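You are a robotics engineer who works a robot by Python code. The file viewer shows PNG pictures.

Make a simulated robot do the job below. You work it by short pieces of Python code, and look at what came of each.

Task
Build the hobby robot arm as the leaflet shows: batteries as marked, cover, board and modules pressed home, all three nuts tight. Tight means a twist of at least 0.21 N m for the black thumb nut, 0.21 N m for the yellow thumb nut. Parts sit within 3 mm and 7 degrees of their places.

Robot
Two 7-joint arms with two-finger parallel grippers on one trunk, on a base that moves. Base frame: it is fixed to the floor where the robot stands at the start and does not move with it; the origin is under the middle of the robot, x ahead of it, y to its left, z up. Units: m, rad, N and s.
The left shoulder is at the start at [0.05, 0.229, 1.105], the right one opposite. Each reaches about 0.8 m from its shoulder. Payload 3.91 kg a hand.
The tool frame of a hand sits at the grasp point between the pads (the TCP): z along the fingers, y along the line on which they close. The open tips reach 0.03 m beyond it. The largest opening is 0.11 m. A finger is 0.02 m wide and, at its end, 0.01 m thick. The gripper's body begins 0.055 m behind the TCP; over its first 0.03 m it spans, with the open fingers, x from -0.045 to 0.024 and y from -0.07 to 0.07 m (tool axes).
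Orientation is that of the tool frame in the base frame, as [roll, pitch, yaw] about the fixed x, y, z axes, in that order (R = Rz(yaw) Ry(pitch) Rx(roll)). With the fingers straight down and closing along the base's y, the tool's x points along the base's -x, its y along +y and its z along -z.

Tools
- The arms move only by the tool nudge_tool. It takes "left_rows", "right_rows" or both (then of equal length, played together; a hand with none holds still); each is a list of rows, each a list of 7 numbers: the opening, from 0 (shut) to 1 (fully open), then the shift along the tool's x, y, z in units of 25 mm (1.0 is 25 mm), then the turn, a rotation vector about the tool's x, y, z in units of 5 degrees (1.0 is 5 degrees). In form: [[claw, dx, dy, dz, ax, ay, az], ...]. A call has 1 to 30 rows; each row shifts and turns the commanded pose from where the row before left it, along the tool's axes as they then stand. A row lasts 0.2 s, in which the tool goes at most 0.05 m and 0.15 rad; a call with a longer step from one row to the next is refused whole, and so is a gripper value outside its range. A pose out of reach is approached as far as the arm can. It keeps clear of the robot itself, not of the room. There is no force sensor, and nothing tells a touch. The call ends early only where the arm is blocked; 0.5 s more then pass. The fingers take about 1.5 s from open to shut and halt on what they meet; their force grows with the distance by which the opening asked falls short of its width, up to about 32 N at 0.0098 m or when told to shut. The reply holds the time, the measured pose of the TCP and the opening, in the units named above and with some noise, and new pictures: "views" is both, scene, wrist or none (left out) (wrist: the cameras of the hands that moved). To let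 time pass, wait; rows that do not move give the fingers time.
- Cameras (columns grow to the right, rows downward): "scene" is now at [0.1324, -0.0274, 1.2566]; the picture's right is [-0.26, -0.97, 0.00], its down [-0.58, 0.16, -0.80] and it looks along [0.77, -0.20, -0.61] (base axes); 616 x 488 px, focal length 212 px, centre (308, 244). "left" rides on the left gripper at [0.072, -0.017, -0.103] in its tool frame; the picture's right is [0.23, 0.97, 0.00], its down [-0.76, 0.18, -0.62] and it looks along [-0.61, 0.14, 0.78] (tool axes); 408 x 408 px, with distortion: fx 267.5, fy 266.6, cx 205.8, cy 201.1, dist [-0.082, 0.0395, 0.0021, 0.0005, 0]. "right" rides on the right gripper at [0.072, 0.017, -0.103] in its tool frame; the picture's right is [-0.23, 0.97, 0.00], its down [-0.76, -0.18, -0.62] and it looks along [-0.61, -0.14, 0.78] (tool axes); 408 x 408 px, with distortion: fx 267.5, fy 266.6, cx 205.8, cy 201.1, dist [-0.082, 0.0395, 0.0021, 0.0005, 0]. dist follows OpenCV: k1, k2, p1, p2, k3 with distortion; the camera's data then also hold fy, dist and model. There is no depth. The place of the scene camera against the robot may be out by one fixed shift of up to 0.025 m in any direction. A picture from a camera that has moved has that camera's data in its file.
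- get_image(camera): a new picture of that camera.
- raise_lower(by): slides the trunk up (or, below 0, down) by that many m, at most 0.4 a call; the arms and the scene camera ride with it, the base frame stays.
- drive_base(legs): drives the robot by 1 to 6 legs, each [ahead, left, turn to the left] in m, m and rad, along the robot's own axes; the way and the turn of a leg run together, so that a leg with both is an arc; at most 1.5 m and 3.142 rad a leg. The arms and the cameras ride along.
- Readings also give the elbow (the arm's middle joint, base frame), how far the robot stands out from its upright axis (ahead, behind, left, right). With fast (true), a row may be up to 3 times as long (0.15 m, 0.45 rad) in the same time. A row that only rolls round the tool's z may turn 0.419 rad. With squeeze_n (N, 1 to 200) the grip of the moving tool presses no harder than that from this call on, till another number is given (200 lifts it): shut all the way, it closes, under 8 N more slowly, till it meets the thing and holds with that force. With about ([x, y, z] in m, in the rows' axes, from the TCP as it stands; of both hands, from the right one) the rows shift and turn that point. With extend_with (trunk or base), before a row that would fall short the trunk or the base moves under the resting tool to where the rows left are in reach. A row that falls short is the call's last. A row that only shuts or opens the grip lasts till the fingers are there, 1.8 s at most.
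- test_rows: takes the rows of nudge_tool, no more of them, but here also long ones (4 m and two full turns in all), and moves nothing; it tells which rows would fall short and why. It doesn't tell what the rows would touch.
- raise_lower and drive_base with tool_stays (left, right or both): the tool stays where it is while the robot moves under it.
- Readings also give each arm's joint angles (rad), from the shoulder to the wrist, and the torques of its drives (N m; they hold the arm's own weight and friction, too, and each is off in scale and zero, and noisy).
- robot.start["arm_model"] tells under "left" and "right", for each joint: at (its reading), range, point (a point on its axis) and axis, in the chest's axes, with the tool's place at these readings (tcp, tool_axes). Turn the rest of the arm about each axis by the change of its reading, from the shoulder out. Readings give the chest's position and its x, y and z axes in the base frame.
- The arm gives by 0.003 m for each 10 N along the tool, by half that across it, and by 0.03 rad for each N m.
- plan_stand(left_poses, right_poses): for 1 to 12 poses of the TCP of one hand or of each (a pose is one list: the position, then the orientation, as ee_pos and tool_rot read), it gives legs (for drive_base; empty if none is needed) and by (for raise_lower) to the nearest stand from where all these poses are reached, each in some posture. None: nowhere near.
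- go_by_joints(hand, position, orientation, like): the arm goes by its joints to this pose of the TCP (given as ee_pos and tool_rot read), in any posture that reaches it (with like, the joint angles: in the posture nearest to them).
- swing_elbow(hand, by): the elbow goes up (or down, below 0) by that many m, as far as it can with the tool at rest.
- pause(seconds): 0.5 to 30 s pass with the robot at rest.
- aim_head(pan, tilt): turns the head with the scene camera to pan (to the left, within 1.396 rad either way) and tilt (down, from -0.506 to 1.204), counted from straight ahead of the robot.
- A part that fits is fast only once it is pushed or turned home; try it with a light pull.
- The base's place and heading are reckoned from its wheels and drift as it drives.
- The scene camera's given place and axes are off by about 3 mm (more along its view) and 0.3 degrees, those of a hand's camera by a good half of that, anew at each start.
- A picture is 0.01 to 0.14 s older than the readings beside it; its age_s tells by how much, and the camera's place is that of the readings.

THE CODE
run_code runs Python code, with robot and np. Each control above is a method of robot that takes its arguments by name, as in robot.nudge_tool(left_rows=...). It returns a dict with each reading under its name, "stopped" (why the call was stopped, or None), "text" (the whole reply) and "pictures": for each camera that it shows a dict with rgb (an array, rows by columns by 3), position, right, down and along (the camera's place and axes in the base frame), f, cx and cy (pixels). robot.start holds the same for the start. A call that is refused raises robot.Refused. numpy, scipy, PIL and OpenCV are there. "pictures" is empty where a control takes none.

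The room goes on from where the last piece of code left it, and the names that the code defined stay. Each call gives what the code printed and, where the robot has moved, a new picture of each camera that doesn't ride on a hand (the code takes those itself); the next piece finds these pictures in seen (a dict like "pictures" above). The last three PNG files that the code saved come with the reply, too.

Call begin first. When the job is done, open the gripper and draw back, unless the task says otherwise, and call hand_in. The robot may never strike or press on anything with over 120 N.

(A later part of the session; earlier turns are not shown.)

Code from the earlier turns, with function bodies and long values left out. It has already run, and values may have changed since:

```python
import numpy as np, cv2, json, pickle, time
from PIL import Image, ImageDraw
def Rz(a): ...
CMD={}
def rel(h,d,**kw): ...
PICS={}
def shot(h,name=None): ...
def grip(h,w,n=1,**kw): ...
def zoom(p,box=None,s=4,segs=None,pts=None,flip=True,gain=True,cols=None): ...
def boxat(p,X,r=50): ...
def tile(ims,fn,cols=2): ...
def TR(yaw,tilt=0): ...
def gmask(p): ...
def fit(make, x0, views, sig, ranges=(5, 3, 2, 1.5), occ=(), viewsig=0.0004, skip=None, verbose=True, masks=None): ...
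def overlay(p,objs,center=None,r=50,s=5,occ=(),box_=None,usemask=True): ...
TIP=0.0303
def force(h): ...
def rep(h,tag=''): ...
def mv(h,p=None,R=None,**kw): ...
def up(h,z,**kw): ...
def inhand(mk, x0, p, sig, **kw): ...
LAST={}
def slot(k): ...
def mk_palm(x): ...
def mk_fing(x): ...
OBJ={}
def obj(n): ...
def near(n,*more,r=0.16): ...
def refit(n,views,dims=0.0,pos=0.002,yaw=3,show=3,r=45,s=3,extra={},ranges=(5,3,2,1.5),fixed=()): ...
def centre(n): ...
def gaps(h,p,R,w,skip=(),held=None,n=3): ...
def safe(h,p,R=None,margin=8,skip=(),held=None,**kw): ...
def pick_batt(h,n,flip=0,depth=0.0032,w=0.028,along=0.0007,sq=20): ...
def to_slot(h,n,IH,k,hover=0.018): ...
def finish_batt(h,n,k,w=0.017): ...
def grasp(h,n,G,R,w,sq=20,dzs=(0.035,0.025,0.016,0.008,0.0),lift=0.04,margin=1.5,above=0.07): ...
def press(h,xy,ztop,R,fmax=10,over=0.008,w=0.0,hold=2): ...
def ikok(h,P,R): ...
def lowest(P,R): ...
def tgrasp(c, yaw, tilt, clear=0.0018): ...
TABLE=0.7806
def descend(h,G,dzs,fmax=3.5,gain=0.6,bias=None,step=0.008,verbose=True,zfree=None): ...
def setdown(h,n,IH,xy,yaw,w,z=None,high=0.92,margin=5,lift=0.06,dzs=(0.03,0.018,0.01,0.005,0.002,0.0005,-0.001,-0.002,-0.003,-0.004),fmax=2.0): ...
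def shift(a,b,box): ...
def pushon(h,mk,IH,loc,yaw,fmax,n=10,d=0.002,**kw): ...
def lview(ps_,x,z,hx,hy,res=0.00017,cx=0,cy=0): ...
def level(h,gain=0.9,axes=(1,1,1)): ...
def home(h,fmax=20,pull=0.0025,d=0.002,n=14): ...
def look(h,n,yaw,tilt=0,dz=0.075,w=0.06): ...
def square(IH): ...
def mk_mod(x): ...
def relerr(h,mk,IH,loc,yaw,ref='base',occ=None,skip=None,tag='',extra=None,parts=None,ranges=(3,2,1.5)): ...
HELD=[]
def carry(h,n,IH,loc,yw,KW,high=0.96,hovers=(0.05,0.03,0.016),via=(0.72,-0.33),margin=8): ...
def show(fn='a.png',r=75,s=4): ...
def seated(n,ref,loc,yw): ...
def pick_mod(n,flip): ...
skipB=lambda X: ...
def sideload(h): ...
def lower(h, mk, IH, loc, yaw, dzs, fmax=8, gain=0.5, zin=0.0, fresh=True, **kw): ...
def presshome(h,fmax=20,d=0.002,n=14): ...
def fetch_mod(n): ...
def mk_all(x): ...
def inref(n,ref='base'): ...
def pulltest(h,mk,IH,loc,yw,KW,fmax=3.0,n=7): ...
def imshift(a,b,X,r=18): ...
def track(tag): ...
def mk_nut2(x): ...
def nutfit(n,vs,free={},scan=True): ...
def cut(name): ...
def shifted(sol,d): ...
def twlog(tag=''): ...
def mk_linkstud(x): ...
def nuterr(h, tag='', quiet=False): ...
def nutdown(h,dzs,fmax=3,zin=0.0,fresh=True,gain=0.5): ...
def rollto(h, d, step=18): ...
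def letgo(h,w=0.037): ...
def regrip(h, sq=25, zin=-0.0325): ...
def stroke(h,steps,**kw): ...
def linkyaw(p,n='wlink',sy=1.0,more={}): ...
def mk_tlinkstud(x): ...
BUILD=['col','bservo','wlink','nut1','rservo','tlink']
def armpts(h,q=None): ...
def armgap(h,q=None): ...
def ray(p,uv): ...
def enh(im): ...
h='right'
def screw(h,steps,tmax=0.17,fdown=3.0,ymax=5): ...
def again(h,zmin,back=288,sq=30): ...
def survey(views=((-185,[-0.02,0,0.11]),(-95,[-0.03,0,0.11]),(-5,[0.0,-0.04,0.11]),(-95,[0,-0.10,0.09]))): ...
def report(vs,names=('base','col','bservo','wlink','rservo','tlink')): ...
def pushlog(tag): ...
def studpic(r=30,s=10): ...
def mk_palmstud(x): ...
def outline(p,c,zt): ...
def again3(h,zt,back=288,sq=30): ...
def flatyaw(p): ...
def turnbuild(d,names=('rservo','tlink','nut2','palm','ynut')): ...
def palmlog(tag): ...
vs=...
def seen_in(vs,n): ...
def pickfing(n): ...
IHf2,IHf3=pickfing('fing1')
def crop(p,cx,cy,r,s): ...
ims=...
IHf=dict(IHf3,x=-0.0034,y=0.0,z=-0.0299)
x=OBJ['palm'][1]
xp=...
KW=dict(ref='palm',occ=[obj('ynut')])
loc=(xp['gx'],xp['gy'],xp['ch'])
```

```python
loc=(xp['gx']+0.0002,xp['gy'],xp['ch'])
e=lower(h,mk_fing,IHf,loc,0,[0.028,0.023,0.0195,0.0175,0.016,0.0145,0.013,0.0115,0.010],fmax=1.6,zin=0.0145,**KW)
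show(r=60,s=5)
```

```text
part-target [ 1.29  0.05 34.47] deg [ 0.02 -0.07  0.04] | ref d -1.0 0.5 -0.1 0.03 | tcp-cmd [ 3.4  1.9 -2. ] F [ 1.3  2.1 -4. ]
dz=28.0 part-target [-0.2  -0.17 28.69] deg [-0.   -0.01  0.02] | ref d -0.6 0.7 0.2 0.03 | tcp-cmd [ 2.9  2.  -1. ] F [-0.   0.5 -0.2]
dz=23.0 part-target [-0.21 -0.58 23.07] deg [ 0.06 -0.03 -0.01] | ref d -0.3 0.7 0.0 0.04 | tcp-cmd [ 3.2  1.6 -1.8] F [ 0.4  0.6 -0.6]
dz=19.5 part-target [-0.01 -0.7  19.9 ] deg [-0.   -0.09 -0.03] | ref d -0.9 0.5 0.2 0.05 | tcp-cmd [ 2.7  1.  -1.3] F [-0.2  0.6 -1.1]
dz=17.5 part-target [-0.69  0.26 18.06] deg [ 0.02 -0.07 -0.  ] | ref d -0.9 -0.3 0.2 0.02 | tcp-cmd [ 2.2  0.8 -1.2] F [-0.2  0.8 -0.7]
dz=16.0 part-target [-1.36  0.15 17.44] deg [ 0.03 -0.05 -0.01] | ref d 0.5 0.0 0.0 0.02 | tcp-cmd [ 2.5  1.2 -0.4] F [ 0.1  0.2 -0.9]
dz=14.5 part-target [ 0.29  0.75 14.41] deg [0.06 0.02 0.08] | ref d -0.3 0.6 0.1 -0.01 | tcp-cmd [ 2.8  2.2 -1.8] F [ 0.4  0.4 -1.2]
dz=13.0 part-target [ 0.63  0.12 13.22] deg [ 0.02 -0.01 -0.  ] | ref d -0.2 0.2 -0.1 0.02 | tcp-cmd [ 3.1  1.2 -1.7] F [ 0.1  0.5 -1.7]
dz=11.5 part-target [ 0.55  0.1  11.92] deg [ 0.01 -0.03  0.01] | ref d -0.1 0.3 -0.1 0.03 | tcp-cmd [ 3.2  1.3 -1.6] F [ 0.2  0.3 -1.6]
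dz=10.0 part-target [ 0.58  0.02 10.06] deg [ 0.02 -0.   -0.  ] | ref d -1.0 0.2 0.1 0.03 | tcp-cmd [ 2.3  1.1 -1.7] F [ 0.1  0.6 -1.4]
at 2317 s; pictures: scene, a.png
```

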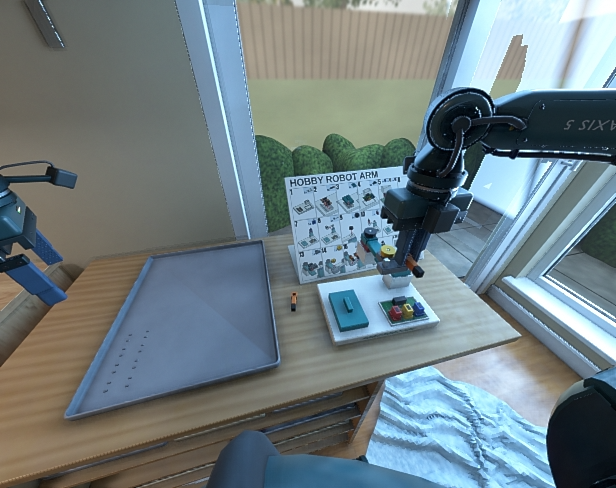

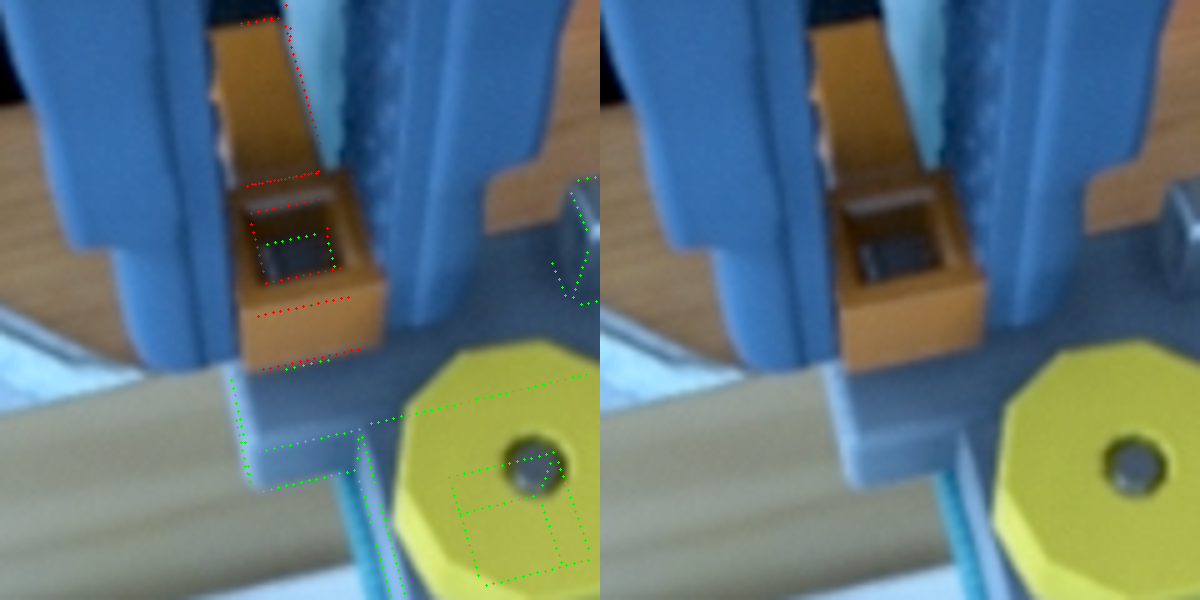

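```python
e=lower(h,mk_fing,IHf,loc,0,[0.008,0.006,0.004,0.0025,0.001,-0.0005,-0.002,-0.0035,-0.005],fmax=3.2,zin=0.02,fresh=False,**KW)
show(r=60,s=5)
```

```text
part-target [ 0.59  0.01 10.07] deg [ 0.02 -0.    0.  ] | ref d -1.0 0.2 0.1 0.03 | tcp-cmd [ 2.3  1.1 -1.7] F [ 0.1  0.6 -1.4]
dz=8.0 part-target [0.79 0.04 8.96] deg [ 0.05 -0.08  0.02] | ref d -0.3 0.6 0.2 0.04 | tcp-cmd [ 3.2  1.5 -0.7] F [ 0.4  0.4 -1.9]
dz=6.0 part-target [0.77 0.12 5.71] deg [ 0.04 -0.   -0.02] | ref d 0.2 0.5 -0.1 0.02 | tcp-cmd [ 3.7  1.5 -2.3] F [ 0.9  0.9 -1.6]
dz=4.0 part-target [0.76 0.2  4.9 ] deg [ 0.04 -0.01  0.04] | ref d 0.1 -0.1 0.1 -0.02 | tcp-cmd [ 3.5  1.1 -0.9] F [ 0.8  0.7 -1.6]
dz=2.5 part-target [0.75 0.3  3.24] deg [0.04 0.01 0.04] | ref d 0.6 0.8 0.0 -0.02 | tcp-cmd [ 4.1  2.  -1.1] F [ 0.5  0.3 -2.3]
dz=1.0 part-target [0.68 0.17 2.63] deg [ 0.05 -0.07  0.07] | ref d 0.3 0.3 0.1 -0.00 | tcp-cmd [ 3.6  1.4 -0.2] F [ 0.9  0.8 -3.2]
at 2320 s; pictures: scene, a.png
```

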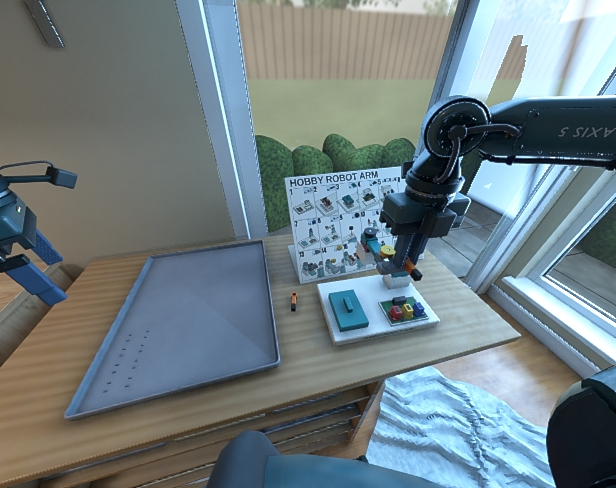

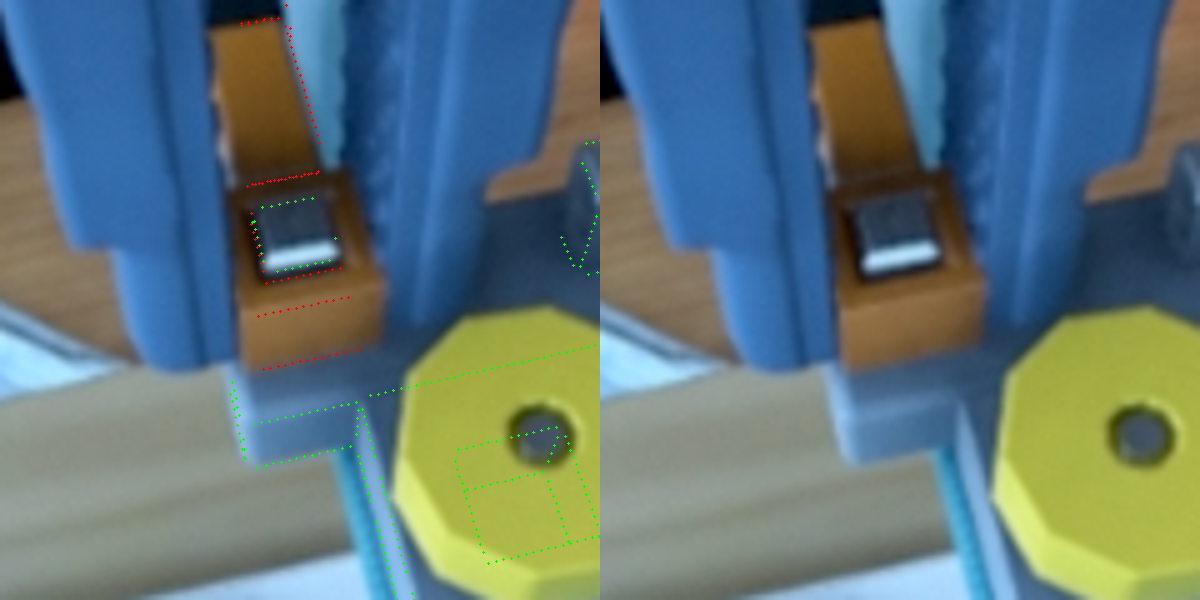

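```python
rel(h,[-0.0007,-0.0002,0],quiet=True,hold=1)
e=lower(h,mk_fing,IHf,loc,0,[0.0,-0.001,-0.002,-0.003,-0.004,-0.005],fmax=5.0,zin=0.02,fresh=False,**KW)
show(r=60,s=5)
```

```text
part-target [0.61 0.17 2.44] deg [ 0.05 -0.07  0.07] | ref d 0.3 0.3 0.0 -0.00 | tcp-cmd [ 4.3  1.6 -0.4] F [ 0.7  0.1 -1.7]
dz=0.0 part-target [0.53 0.2  2.35] deg [ 0.04 -0.13 -0.  ] | ref d -0.9 0.4 0.1 -0.00 | tcp-cmd [3.  1.7 0.5] F [ 0.2  0.4 -2.2]
dz=-1.0 part-target [0.29 0.11 1.59] deg [ 0.05 -0.12  0.03] | ref d -0.9 0.1 -0.2 0.06 | tcp-cmd [2.8 1.3 0.5] F [ 1.  -0.3 -3.7]
dz=-2.0 part-target [0.07 1.12 0.99] deg [ 0.06 -0.09  0.09] | ref d -0.2 -0.1 -0.2 -0.01 | tcp-cmd [3.3 2.1 0.9] F [ 2.  -0.4 -4.7]
dz=-3.0 part-target [-0.77  0.92 -0.53] deg [ 0.02 -0.18  0.02] | ref d -0.1 0.2 -0.3 0.00 | tcp-cmd [2.8 2.3 0.3] F [ 2.5 -0.6 -6.7]
at 2322 s; pictures: scene, a.png
```

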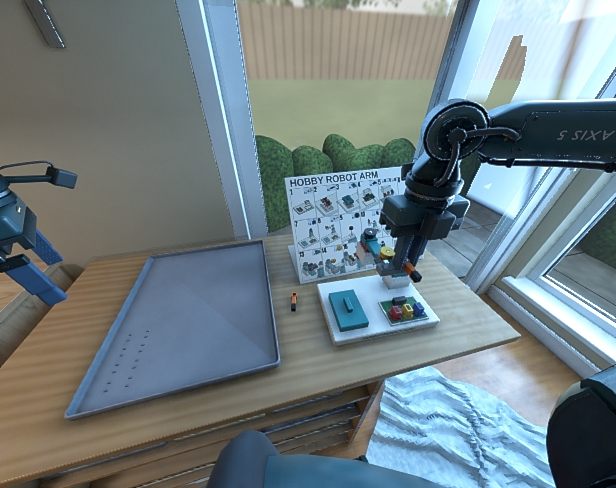

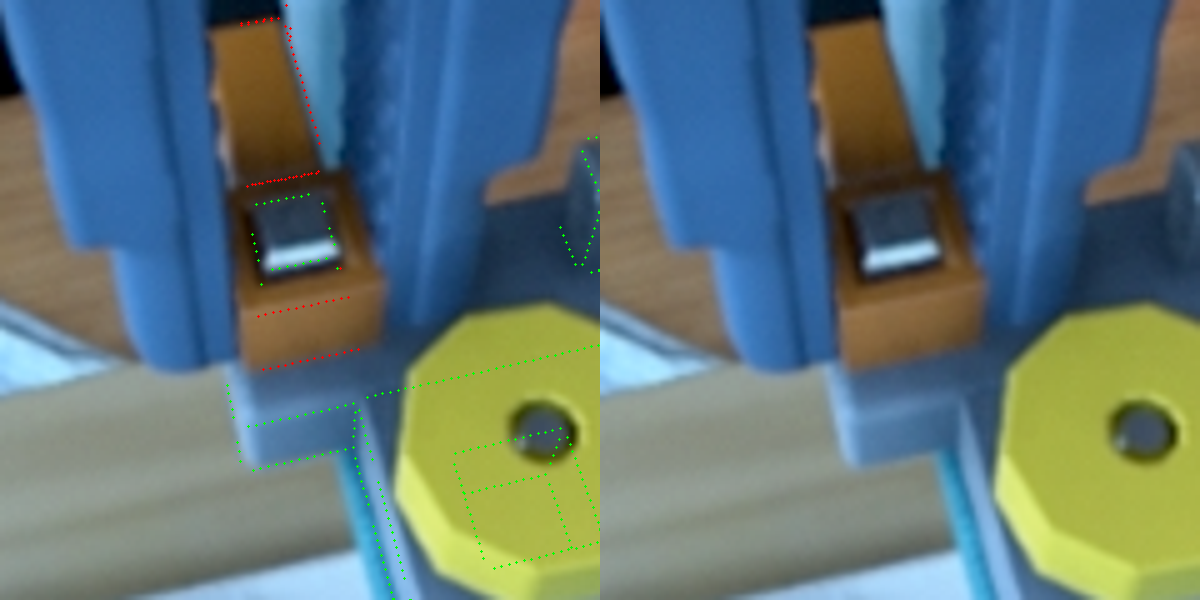

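```python
rel(h,[0.0003,0,0.0038],quiet=True,hold=2); relerr(h,mk_fing,IHf,loc,0,**KW); pg=LAST['p']
grip(h,0.019,2); grip(h,0.024,2); po=shot(h)
seated('fing1','palm',(xp['gx'],xp['gy'],xp['ch']),0); BUILD.append('fing1')
up(h,CMD[h][0][2]+0.05,step=0.008,hold=2); grip(h,0.09)
c=obj('fing1')[2]; vs=[]
for yw,tl,d in [(-273,-25,[0,0.0,0.085]),(-3,-20,[0.0,0,0.085]),(-93,0,[0,0,0.085])]:
    up(h,1.10); safe(h,c+d+[0,0,0.02],TR(yw,tl)); mv(h,c+d,hold=3); vs.append(shot(h)); print(armgap(h)[0])
ims=refit('palm',vs,show=0,extra=dict(z=.001,pit=1,rol=1))
ims=refit('fing1',vs,r=55,s=5,show=3,extra=dict(z=.002,pit=2,rol=2))
sol,Rp,tp=obj('palm'); print('in palm',(Rp.T@(obj('fing1')[2]-tp)*1000).round(1))
tile(ims+[zoom(v,boxat(v,centre('fing1'),55),5) for v in vs],'a.png',3)
```

```text
part-target [0.23 0.14 1.66] deg [-0.01 -0.11 -0.03] | ref d 0.1 0.5 -0.2 0.04 | tcp-cmd [ 3.7  1.7 -1.3] F [-0.2  0.7 -0.3]
[('palm', 117), ('fing1', 119)]
[('palm', 117), ('fing1', 118)]
[('palm', 122), ('fing1', 125)]
palm 3 fit n=549 med|r|=0.37 px  x=665.37(0.27), y=-438.59(0.27), yaw=177.01(0.19), z=969.46(0.38), pit=-0.02(0.36), rol=1.02(0.31)
fing1 3 fit n=491 med|r|=0.42 px  x=637.91(0.26), y=-454.64(0.30), yaw=176.54(0.23), z=983.39(0.39), pit=2.12(0.38), rol=0.61(0.70)
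in palm [26.6 17.7 13.6]
at 2351 s; pictures: scene, a.png
```

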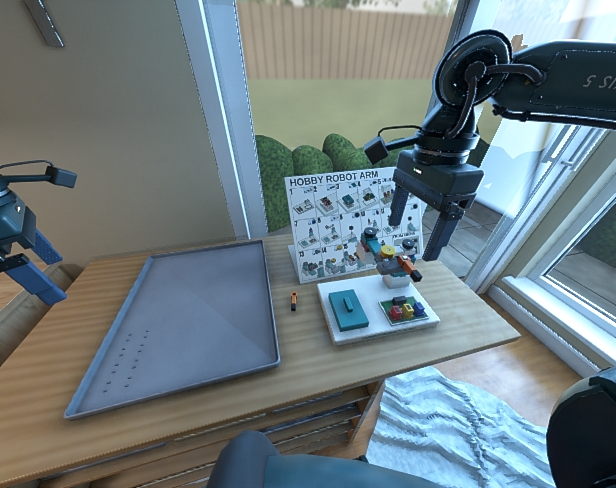

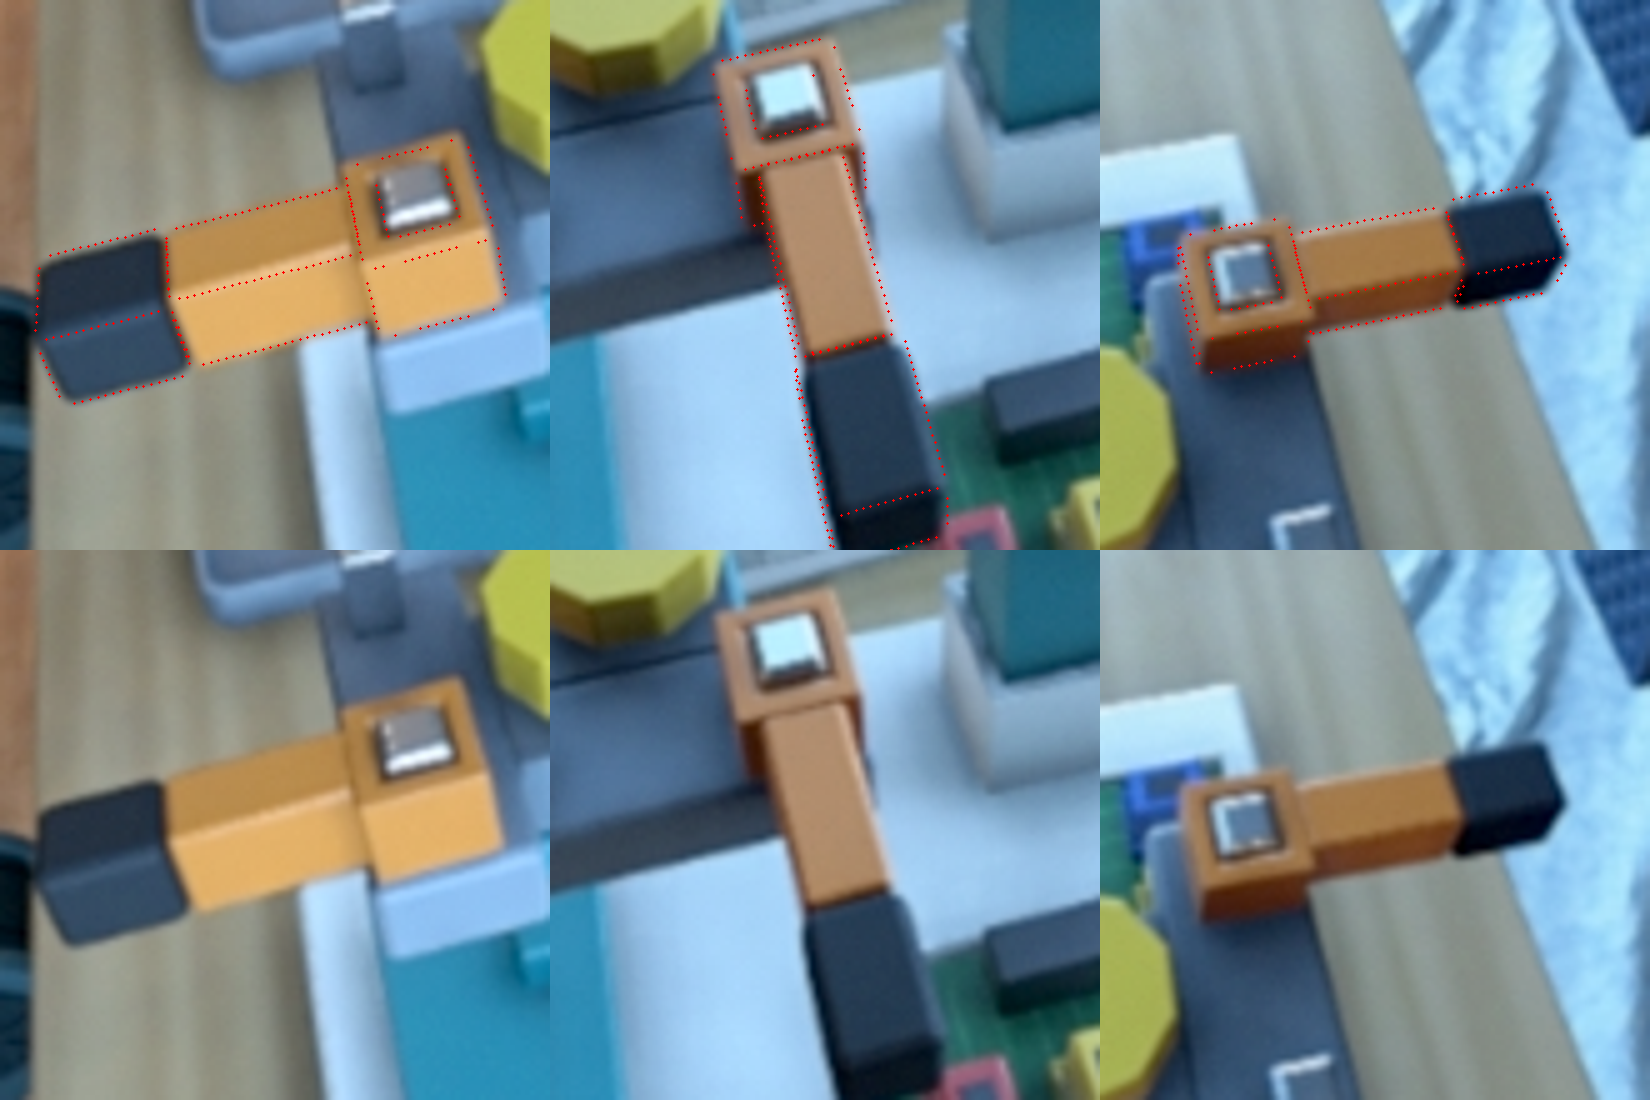

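```python
up(h,1.12); x=OBJ['fing2'][1]; c=np.array([x['x'],x['y'],TABLE]); R=TR(x['yaw']-360)
safe(h,[0.68,-0.30,1.12],TR(-150)); grip(h,0.028); safe(h,[0.74,-0.26,1.06],R); print(armgap(h))
safe(h,c+[0,0,0.18],R); print(armgap(h), gaps(h,c+[0,0,0.0345],R,0.028,n=4))
safe(h,c+[-0.012,0,0.105],R,hold=3); pa=shot(h); print(armgap(h)); rep(h)
```

```text
([('nut2', 190), ('ynut', 196)], array([ 0.547, -0.477,  1.308]), array([ 0.743, -0.257,  1.244]))
([('leaflet', 123), ('nut2', 128)], array([ 0.591, -0.486,  1.243]), array([ 0.777, -0.27 ,  1.146])) [('floor', 1.1), ('fing2', 6.3), ('leaflet', 8.9), ('tray', 29.2)]
([('leaflet', 95), ('ynut', 95)], array([ 0.608, -0.487,  1.204]), array([ 0.765, -0.269,  1.07 ]))
 right tcp [ 764.2 -271.6  879. ] err [ 1.1  1.2 -6.6] rot [-0.25  0.3   0.64] open 28.6 F [-0.8 -4.6  9.6]
at 2361 s; pictures: scene
```

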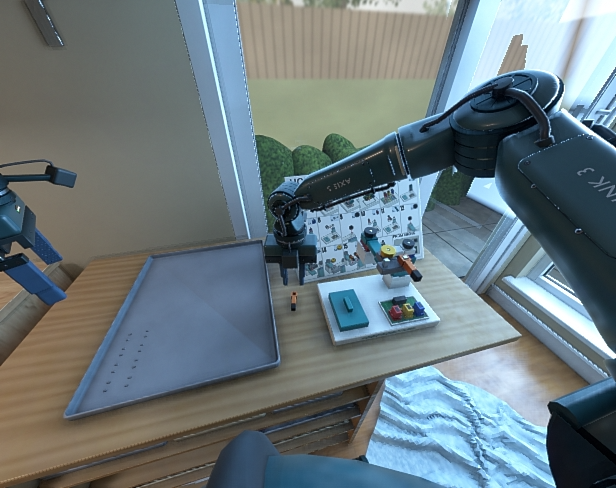

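```python
CMD[h]=(CMD[h][0]+[0.0,0.0,-0.005],CMD[h][1])
R=TR(x['yaw']-360,6); mv(h,c+[-0.006,0,0.078],R,hold=3); pb=shot(h); print(armgap(h))
ims=refit('fing2',[pa,pb],r=55,s=5,show=2)
x=OBJ['fing2'][1]; R=TR(x['yaw']-360,6); hub=np.array([x['x'],x['y'],TABLE]); G=hub+Rz(x['yaw'])@[0.002,0,0.0042]-R@[0,0,TIP]
IH=grasp(h,'fing2',G,R,0.027,sq=25,above=0.035,lift=0.0,dzs=(0.03,0.02,0.012,0.005,0.0)); print(armgap(h))
up(h,0.85,step=0.01); p=rep(h); mv(h,CMD[h][0]+[-0.02,0,0.07]); p2=rep(h)
I2,q=inhand(mk_fing,IH,[p,p2],dict(x=.001,y=.001,z=.001,yaw=1,pit=1.5,rol=1))
I3,q=inhand(mk_fing,dict(IH,y=0,yaw=0,rol=0),[p,p2],dict(x=.001,z=.0004))
tile(ims[1:]+[overlay(q,[mk_fing(I2)],r=45,s=6,usemask=False),overlay(q,[mk_fing(I3)],r=45,s=6,usemask=False)],'a.png',3)
```

```text
([('palm', 79), ('ynut', 80)], array([ 0.612, -0.487,  1.192]), array([ 0.752, -0.264,  1.047]))
fing2 2 fit n=285 med|r|=0.22 px  x=775.24(0.30), y=-272.17(0.30), yaw=164.93(0.25)
gaps [('floor', 0.1), ('fing2', 5.8), ('leaflet', 25.9), ('tray', 28.1)]
dz=30.0 off [ 0.5  2.2 -0.3] lag 0.0 F [0. 0. 0.]
dz=20.0 off [-1.3  1.6 -0.3] lag -0.1 F [-0.8  0.1  1.3]
dz=12.0 off [ 0.4 -0.  -1. ] lag -0.7 F [-1.8 -0.1  1.4]
dz=5.0 off [-0.1 -0.2  0.7] lag 0.5 F [-0.7  0.2  0.4]
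dz=0.0 off [ 0.3  0.7 -0.6] lag -0.5 F [-0.8  0.1  0.3]
closed 0.0146
expected in hand [ -1.6   0.6 -34. ] [-0.3 -5.8 -0.2]
([('ynut', 46), ('palm', 47)], array([ 0.621, -0.488,  1.156]), array([ 0.753, -0.265,  1.004]))
 right tcp [ 771.  -272.1  849.7] err [ 0.3  1.1 -0.3] rot [-0.28  0.26  0.09] open 14.6 F [-1.7  0.2  2. ]
 right tcp [ 751.1 -272.2  920.2] err [0.3 1.  0.2] rot [-0.31  0.35  0.18] open 14.6 F [-1.3  0.2  1.8]
fit n=178 med|r|=0.18 px  x=-0.61(0.39), y=0.00(0.22), z=-34.08(0.59), yaw=0.14(0.31), pit=-5.64(0.53), rol=-0.27(0.86)
fit n=177 med|r|=0.22 px  x=-0.52(0.19), z=-34.21(0.28)
at 2370 s; pictures: scene, a.png
```

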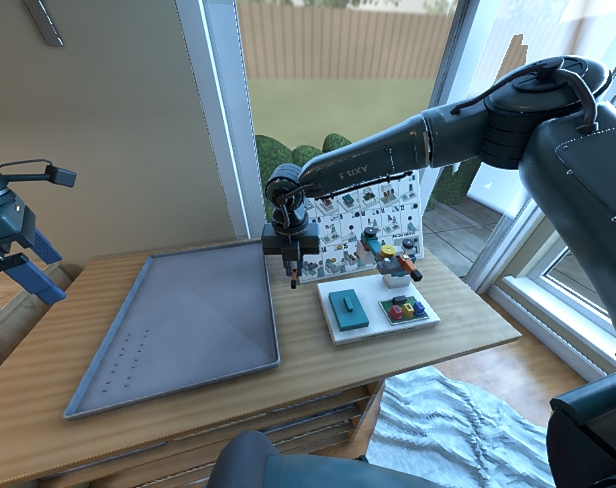

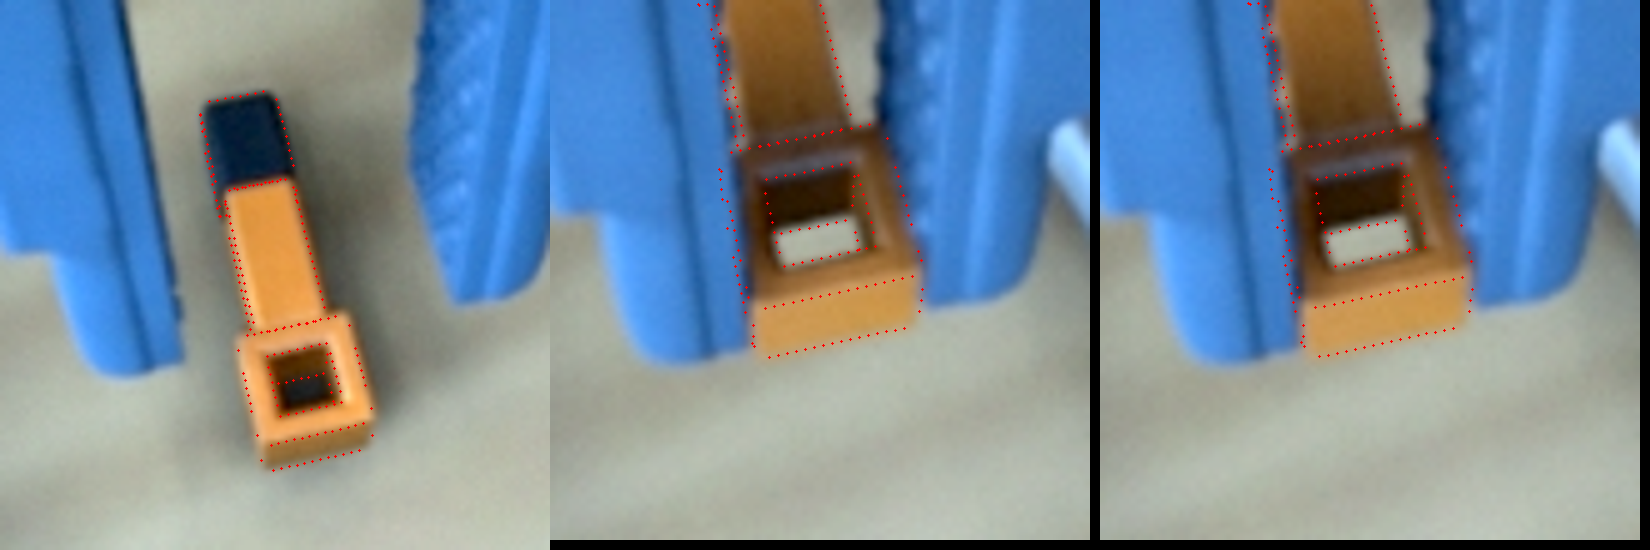

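```python
IHf=dict(I3,x=-0.0007,y=0.0,z=-0.0341)
OBJ['palm'][1].update(pit=-0.2,rol=0.6)
KW=dict(ref='palm',occ=[obj('ynut'),obj('fing1')]); loc=(xp['gx'],-xp['gy'],0.0128)
HELD[:]=['fing2']; safe(h,[0.70,-0.27,1.09],None,skip=('fing2',),held=(mk_fing,IHf))
carry(h,'fing2',IHf,loc,0,KW,high=1.09,hovers=(0.06,0.045,0.035),via=None)
print(armgap(h)); show(r=70,s=5)
```

```text
target [ 0.6353 -0.4185  1.016 ] 177.1 [('palm', 3.5), ('ynut', 4.0), ('fing1', 7.4), ('tlink', 13.4)]
 part-target [ 2.85  1.51 59.88] deg [-0.04  0.33  0.07] | ref d -0.2 -0.2 -0.1 -0.03 | tcp-cmd [ 2.9  1.1 -0.2] F [ 2.1  2.6 -6.4]
 part-target [-0.    2.32 45.05] deg [0.   0.37 0.15] | ref d -0.6 0.8 -0.2 -0.05 | tcp-cmd [ 1.3  3.8 -0.2] F [ 2.7  2.4 -7.8]
 part-target [ 1.49  0.94 35.7 ] deg [0.02 0.37 0.08] | ref d -0.5 1.1 -0.1 -0.06 | tcp-cmd [2.8 3.8 0.5] F [ 2.2  2.5 -8.5]
 part-target [ 1.12 -0.75 35.48] deg [-0.05 -0.15  0.09] | ref d -0.4 -0.0 -0.1 0.02 | tcp-cmd [2.4 1.  0.4] F [ 1.7  2.4 -5.5]
([('palm', 109), ('fing1', 113)], array([ 0.461, -0.672,  1.231]), array([ 0.617, -0.416,  1.241]))
at 2376 s; pictures: scene, a.png
```

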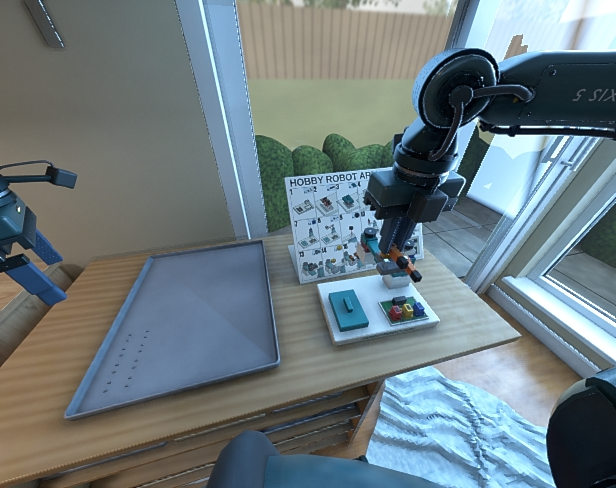

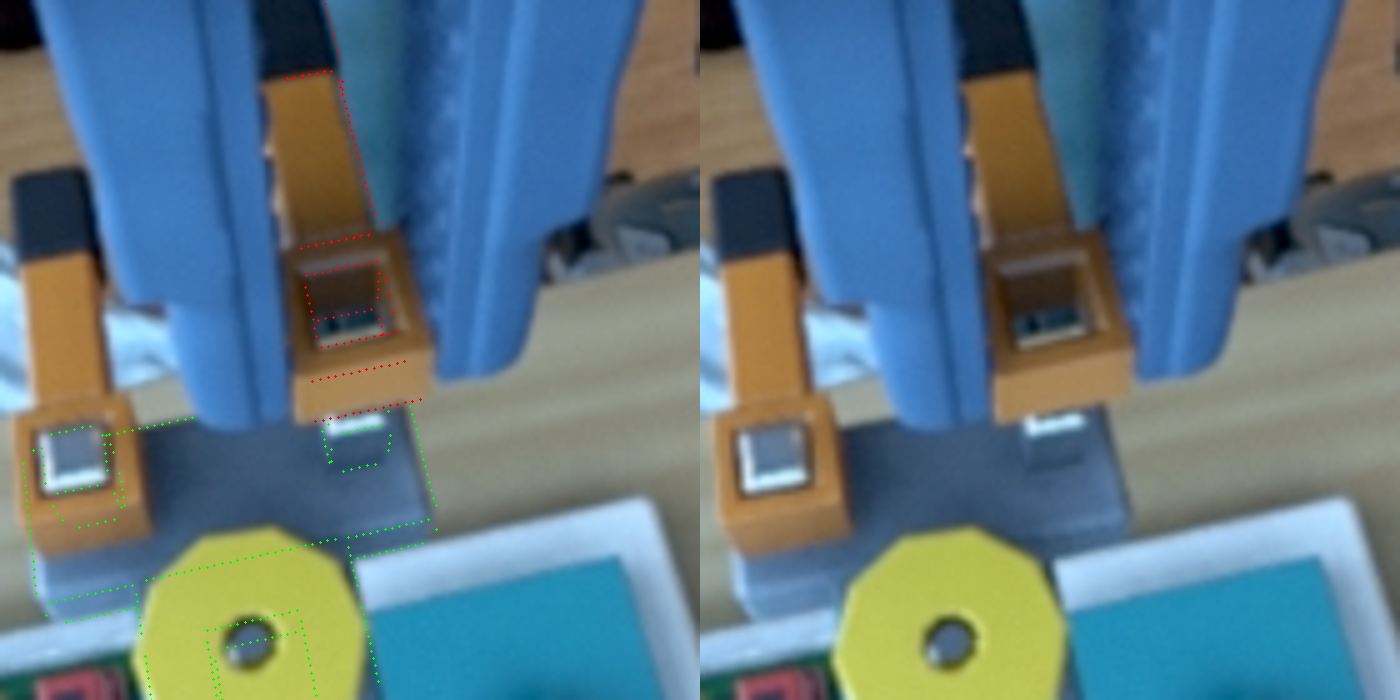

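```python
loc=(xp['gx']+0.0003,-xp['gy']+0.0003,0.0128)
e=lower(h,mk_fing,IHf,loc,0,[0.028,0.023,0.0195,0.017,0.0155,0.014,0.0125,0.011,0.009],fmax=1.8,zin=0.014,**KW)
show(r=60,s=5)
```

```text
part-target [ 1.41 -0.47 35.46] deg [-0.05 -0.15  0.08] | ref d -0.3 -0.0 -0.1 0.03 | tcp-cmd [2.4 1.  0.4] F [ 1.7  2.4 -5.5]
dz=28.0 part-target [ 0.38  0.08 28.43] deg [-0.1  -0.15  0.05] | ref d -0.1 0.0 -0.1 0.02 | tcp-cmd [2.3 1.4 0.8] F [-0.2  0.2 -1.4]
dz=23.0 part-target [-0.52  0.4  23.81] deg [-0.11 -0.13  0.07] | ref d -0.8 -0.0 -0.1 0.01 | tcp-cmd [1.  1.7 1.2] F [-0.4  0.4  0.1]
dz=19.5 part-target [ 0.33  0.12 19.49] deg [-0.07 -0.12  0.09] | ref d -0.5 0.4 -0.1 -0.01 | tcp-cmd [1.8 2.  0.4] F [ 0.2  0.3 -2.1]
dz=17.0 part-target [ 0.2  -0.81 17.01] deg [-0.08 -0.15  0.07] | ref d -0.1 0.5 -0.1 0.01 | tcp-cmd [2.2 1.1 0.4] F [ 0.4  0.7 -2.2]
dz=15.5 part-target [-1.22 -0.47 15.82] deg [-0.1  -0.11  0.05] | ref d 0.3 0.1 0.0 0.06 | tcp-cmd [1.1 0.8 0.8] F [-0.2  0.5 -1.5]
dz=14.0 part-target [ 0.41  0.73 14.21] deg [-0.06 -0.09  0.17] | ref d -0.7 0.8 -0.1 -0.07 | tcp-cmd [1.3 2.4 0.5] F [-0.   1.1 -1.7]
dz=12.5 part-target [ 0.37 -0.1  12.11] deg [-0.07 -0.15  0.06] | ref d -0.3 0.1 0.1 0.03 | tcp-cmd [1.8 1.2 0.2] F [-0.4  0.5 -1. ]
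dz=11.0 part-target [-1.05  0.9  10.63] deg [-0.06 -0.13  0.15] | ref d 0.2 0.0 0.1 -0.07 | tcp-cmd [1.  2.3 0.1] F [ 0.1  0.6 -1.4]
dz=9.0 part-target [0.38 0.8  8.69] deg [-0.07 -0.11  0.15] | ref d -0.4 0.1 -0.1 -0.06 | tcp-cmd [1.8 2.2 0.1] F [ 0.   0.4 -1.6]
at 2382 s; pictures: scene, a.png
```

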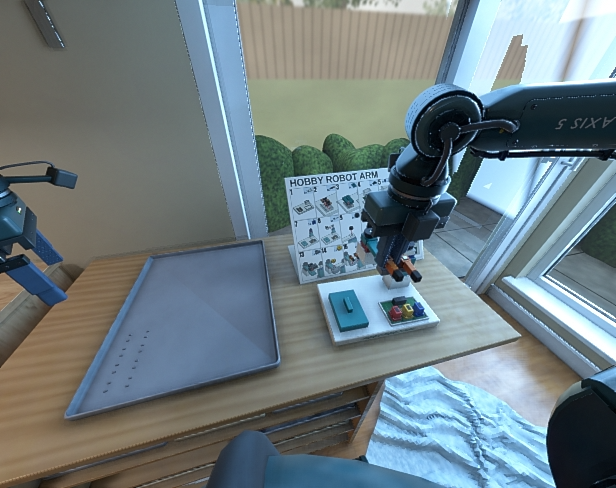

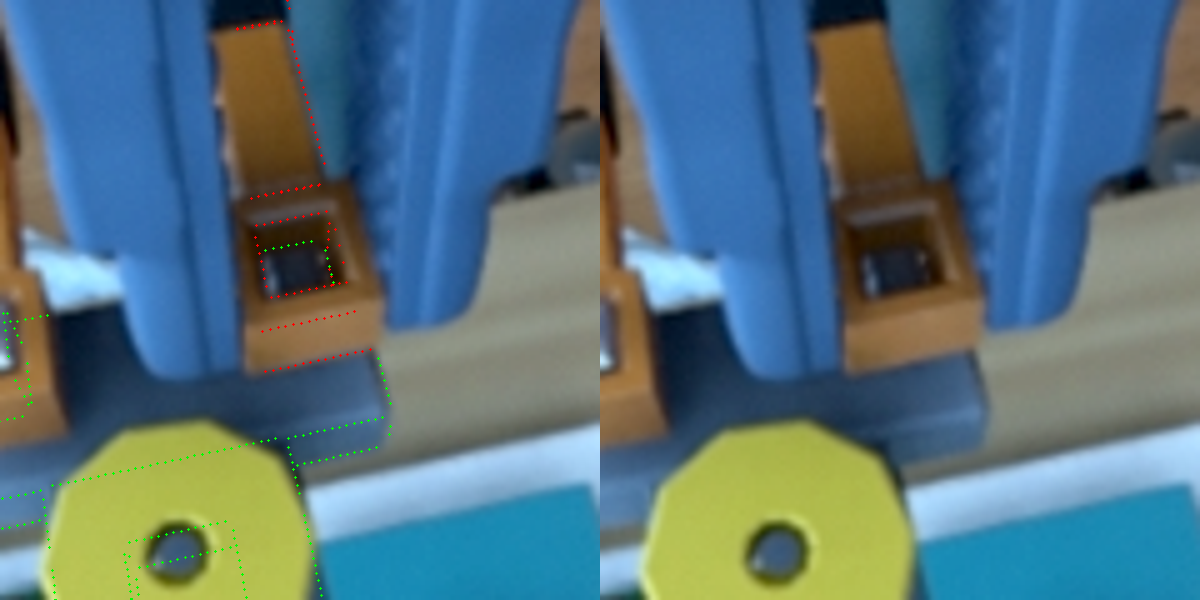

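```python
ims=[]
for dz in [0.006,0.004,0.002,0.0008,-0.0004,-0.0016,-0.0028]:
    p_=CMD[h][0].copy(); p_[2]=LAST['z0']+dz; mv(h,p_,step=0.004,hold=1); e,a=relerr(h,mk_fing,IHf,loc,0,tag=f'dz={dz*1000:.1f}',**KW)
    ims.append(zoom(LAST['p'],boxat(LAST['p'],LAST['held'][2]+[0,0,0.008],28),7))
    if force(h)[2]<-4.5: break
tile(ims[-6:],'a.png',3)
```

```text
dz=6.0 part-target [0.33 0.1  6.29] deg [-0.05 -0.09  0.11] | ref d -0.3 0.3 0.1 0.01 | tcp-cmd [1.8 1.6 0.8] F [-0.6  0.6 -1.1]
dz=4.0 part-target [ 0.42 -0.23  3.92] deg [-0.06 -0.16  0.08] | ref d -0.3 0.4 0.2 0.03 | tcp-cmd [1.8 1.4 0.5] F [-0.4 -0.2 -2.1]
dz=2.0 part-target [ 0.33 -0.21  1.36] deg [-0.1  -0.15  0.1 ] | ref d -0.5 -0.3 -0.0 0.00 | tcp-cmd [ 1.6  0.7 -0.2] F [-0.1  0.4 -1.7]
dz=0.8 part-target [0.5  0.04 0.8 ] deg [-0.09 -0.14  0.08] | ref d -0.3 0.4 0.0 -0.04 | tcp-cmd [2.  1.7 0.5] F [ 0.   1.  -1.8]
dz=-0.4 part-target [-1.22 -0.19 -0.04] deg [-0.06 -0.13  0.12] | ref d 0.1 0.3 0.0 -0.02 | tcp-cmd [0.6 1.4 0.8] F [-0.1 -0.2 -2.9]
dz=-1.6 part-target [-1.35 -0.27 -0.55] deg [-0.09 -0.2   0.21] | ref d 0.3 -0.0 0.0 -0.04 | tcp-cmd [0.6 1.1 1.5] F [ 0.5  0.6 -4.1]
dz=-2.8 part-target [-1.46  0.67 -1.45] deg [-0.17 -0.28  0.15] | ref d -0.4 0.5 -0.0 -0.04 | tcp-cmd [-0.2  2.6  1.8] F [ 0.1 -0.  -3.9]
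at 2385 s; pictures: scene, a.png
```

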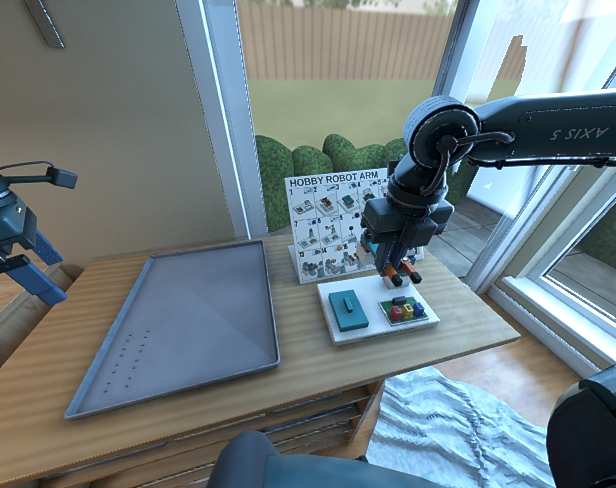

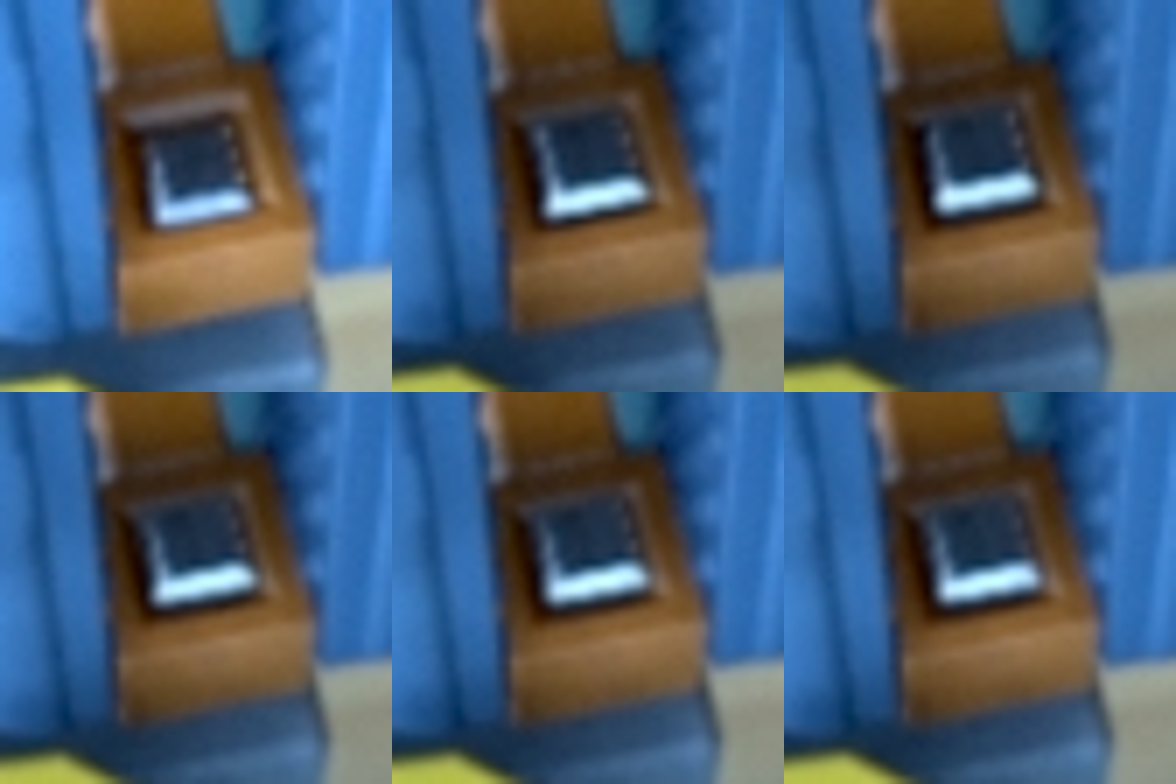

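```python
rel(h,[0.0,0,0.0026],quiet=True,hold=2); relerr(h,mk_fing,IHf,loc,0,**KW)
grip(h,0.019,2); grip(h,0.023,2)
seated('fing2','palm',(xp['gx'],-xp['gy'],0.0133),0); BUILD.append('fing2')
up(h,CMD[h][0][2]+0.05,step=0.008,hold=2); grip(h,0.10)
c=(obj('fing1')[2]+obj('fing2')[2])/2; vs=[]
for yw,tl,d in [(-183,0,[0,0,0.085]),(-273,-28,[-0.005,0.0,0.075]),(-93,-28,[-0.005,0,0.075]),(-3,-28,[-0.005,0,0.075])]:
    up(h,1.11); safe(h,c+d+[0,0,0.03],TR(yw,tl)); mv(h,c+d,hold=3); vs.append(shot(h)); print(armgap(h)[0])
ims=refit('palm',vs,show=0,extra=dict(z=.001,pit=1,rol=1)); sol,Rp,tp=obj('palm')
for n_ in('fing1','fing2'):
    ims=refit(n_,vs,r=55,s=5,show=0,extra=dict(z=.002,pit=2,rol=2)); print('in palm',(Rp.T@(obj(n_)[2]-tp)*1000).round(1))
tile([zoom(v,boxat(v,c+[-0.005,0,0],90),4) for v in vs],'a.png',2)
```

```text
part-target [ 0.17 -0.16  0.08] deg [-0.08 -0.13  0.13] | ref d -0.8 0.4 -0.1 0.00 | tcp-cmd [1.1 1.5 0.7] F [-0.3  0.2 -1.2]
[('palm', 126), ('fing1', 127)]
[('palm', 106), ('fing1', 107)]
[('palm', 109), ('fing2', 110)]
[('fing2', 108), ('fing1', 110)]
palm 4 fit n=639 med|r|=0.31 px  x=664.37(0.22), y=-438.73(0.23), yaw=176.90(0.15), z=969.86(0.30), pit=0.88(0.23), rol=1.43(0.26)
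fing1 4 fit n=702 med|r|=0.44 px  x=636.87(0.22), y=-455.05(0.25), yaw=176.47(0.17), z=984.14(0.31), pit=4.13(0.26), rol=4.21(0.48)
in palm [26.3 18.2 14.2]
fing2 4 fit n=666 med|r|=0.37 px  x=638.93(0.23), y=-419.05(0.26), yaw=176.83(0.19), z=983.41(0.31), pit=3.53(0.27), rol=-0.33(0.59)
in palm [ 26.3 -17.9  14.4]
at 2414 s; pictures: scene, a.png
```

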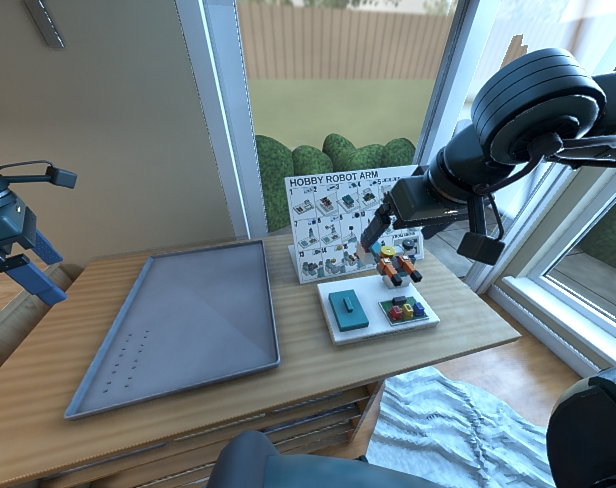

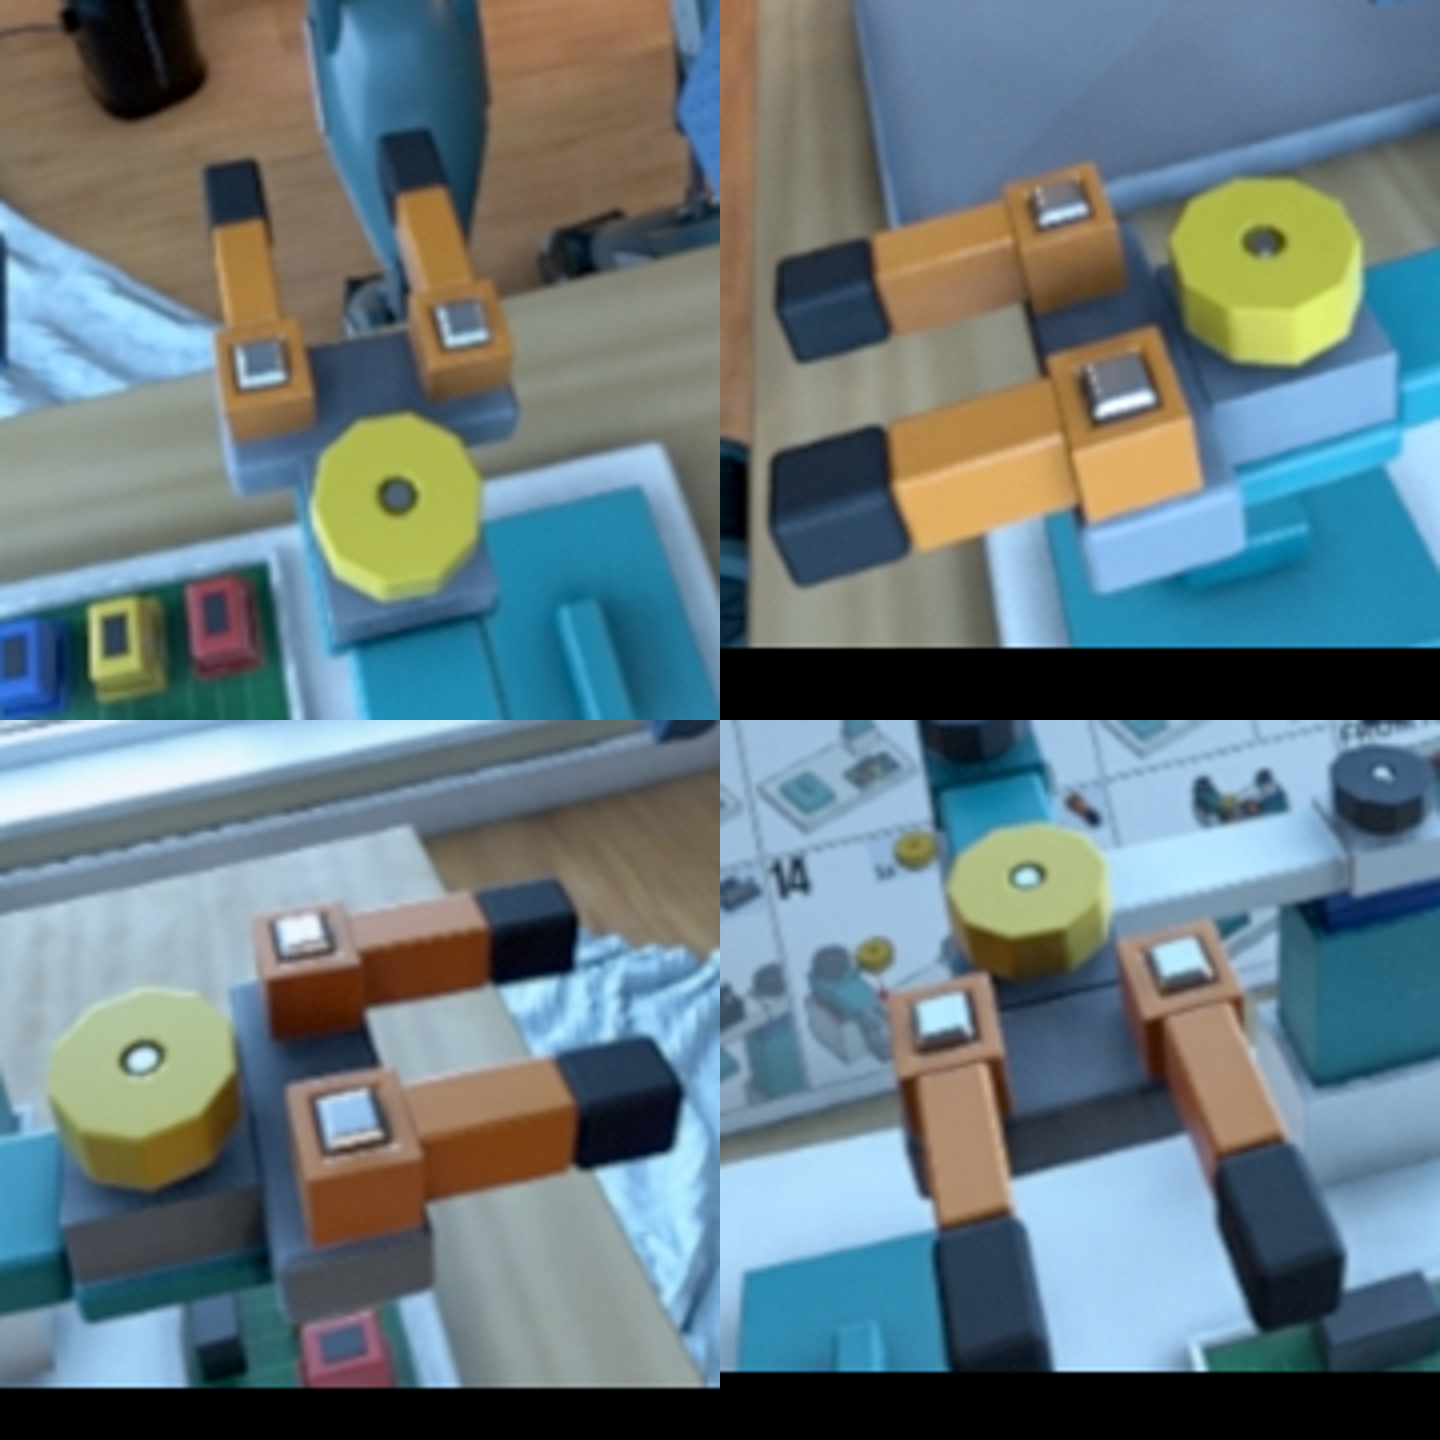

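```python
up('right',1.13)
safe('right',[0.62,-0.62,1.15],TR(-60))
grip('right',0.11)
rep('right'); rep('left')
from PIL import Image
p=robot.get_image(camera='scene')['pictures']['scene']
Image.fromarray(p['rgb']).resize((1232,976),Image.LANCZOS).save('fin_scene.png')
q=robot.get_image(camera='right')['pictures']['right']
Image.fromarray(q['rgb']).resize((816,816),Image.LANCZOS).save('fin_right.png')
```

```text
right tcp [ 622.7 -618.6 1152.7] err [2.7 1.4 2.7] rot [-0.44  0.21  0.46] open 109.8 F [ 1.   3.5 -0.4]
 left tcp [ 739.6  121.8 1022.4] err [-0.4  1.8  2.4] rot [-0.07 -0.3   0.1 ] open 110.0 F [ 0.9 -3.8 -2.5]
at 2420 s; pictures: scene, fin_scene.png, fin_right.png
```

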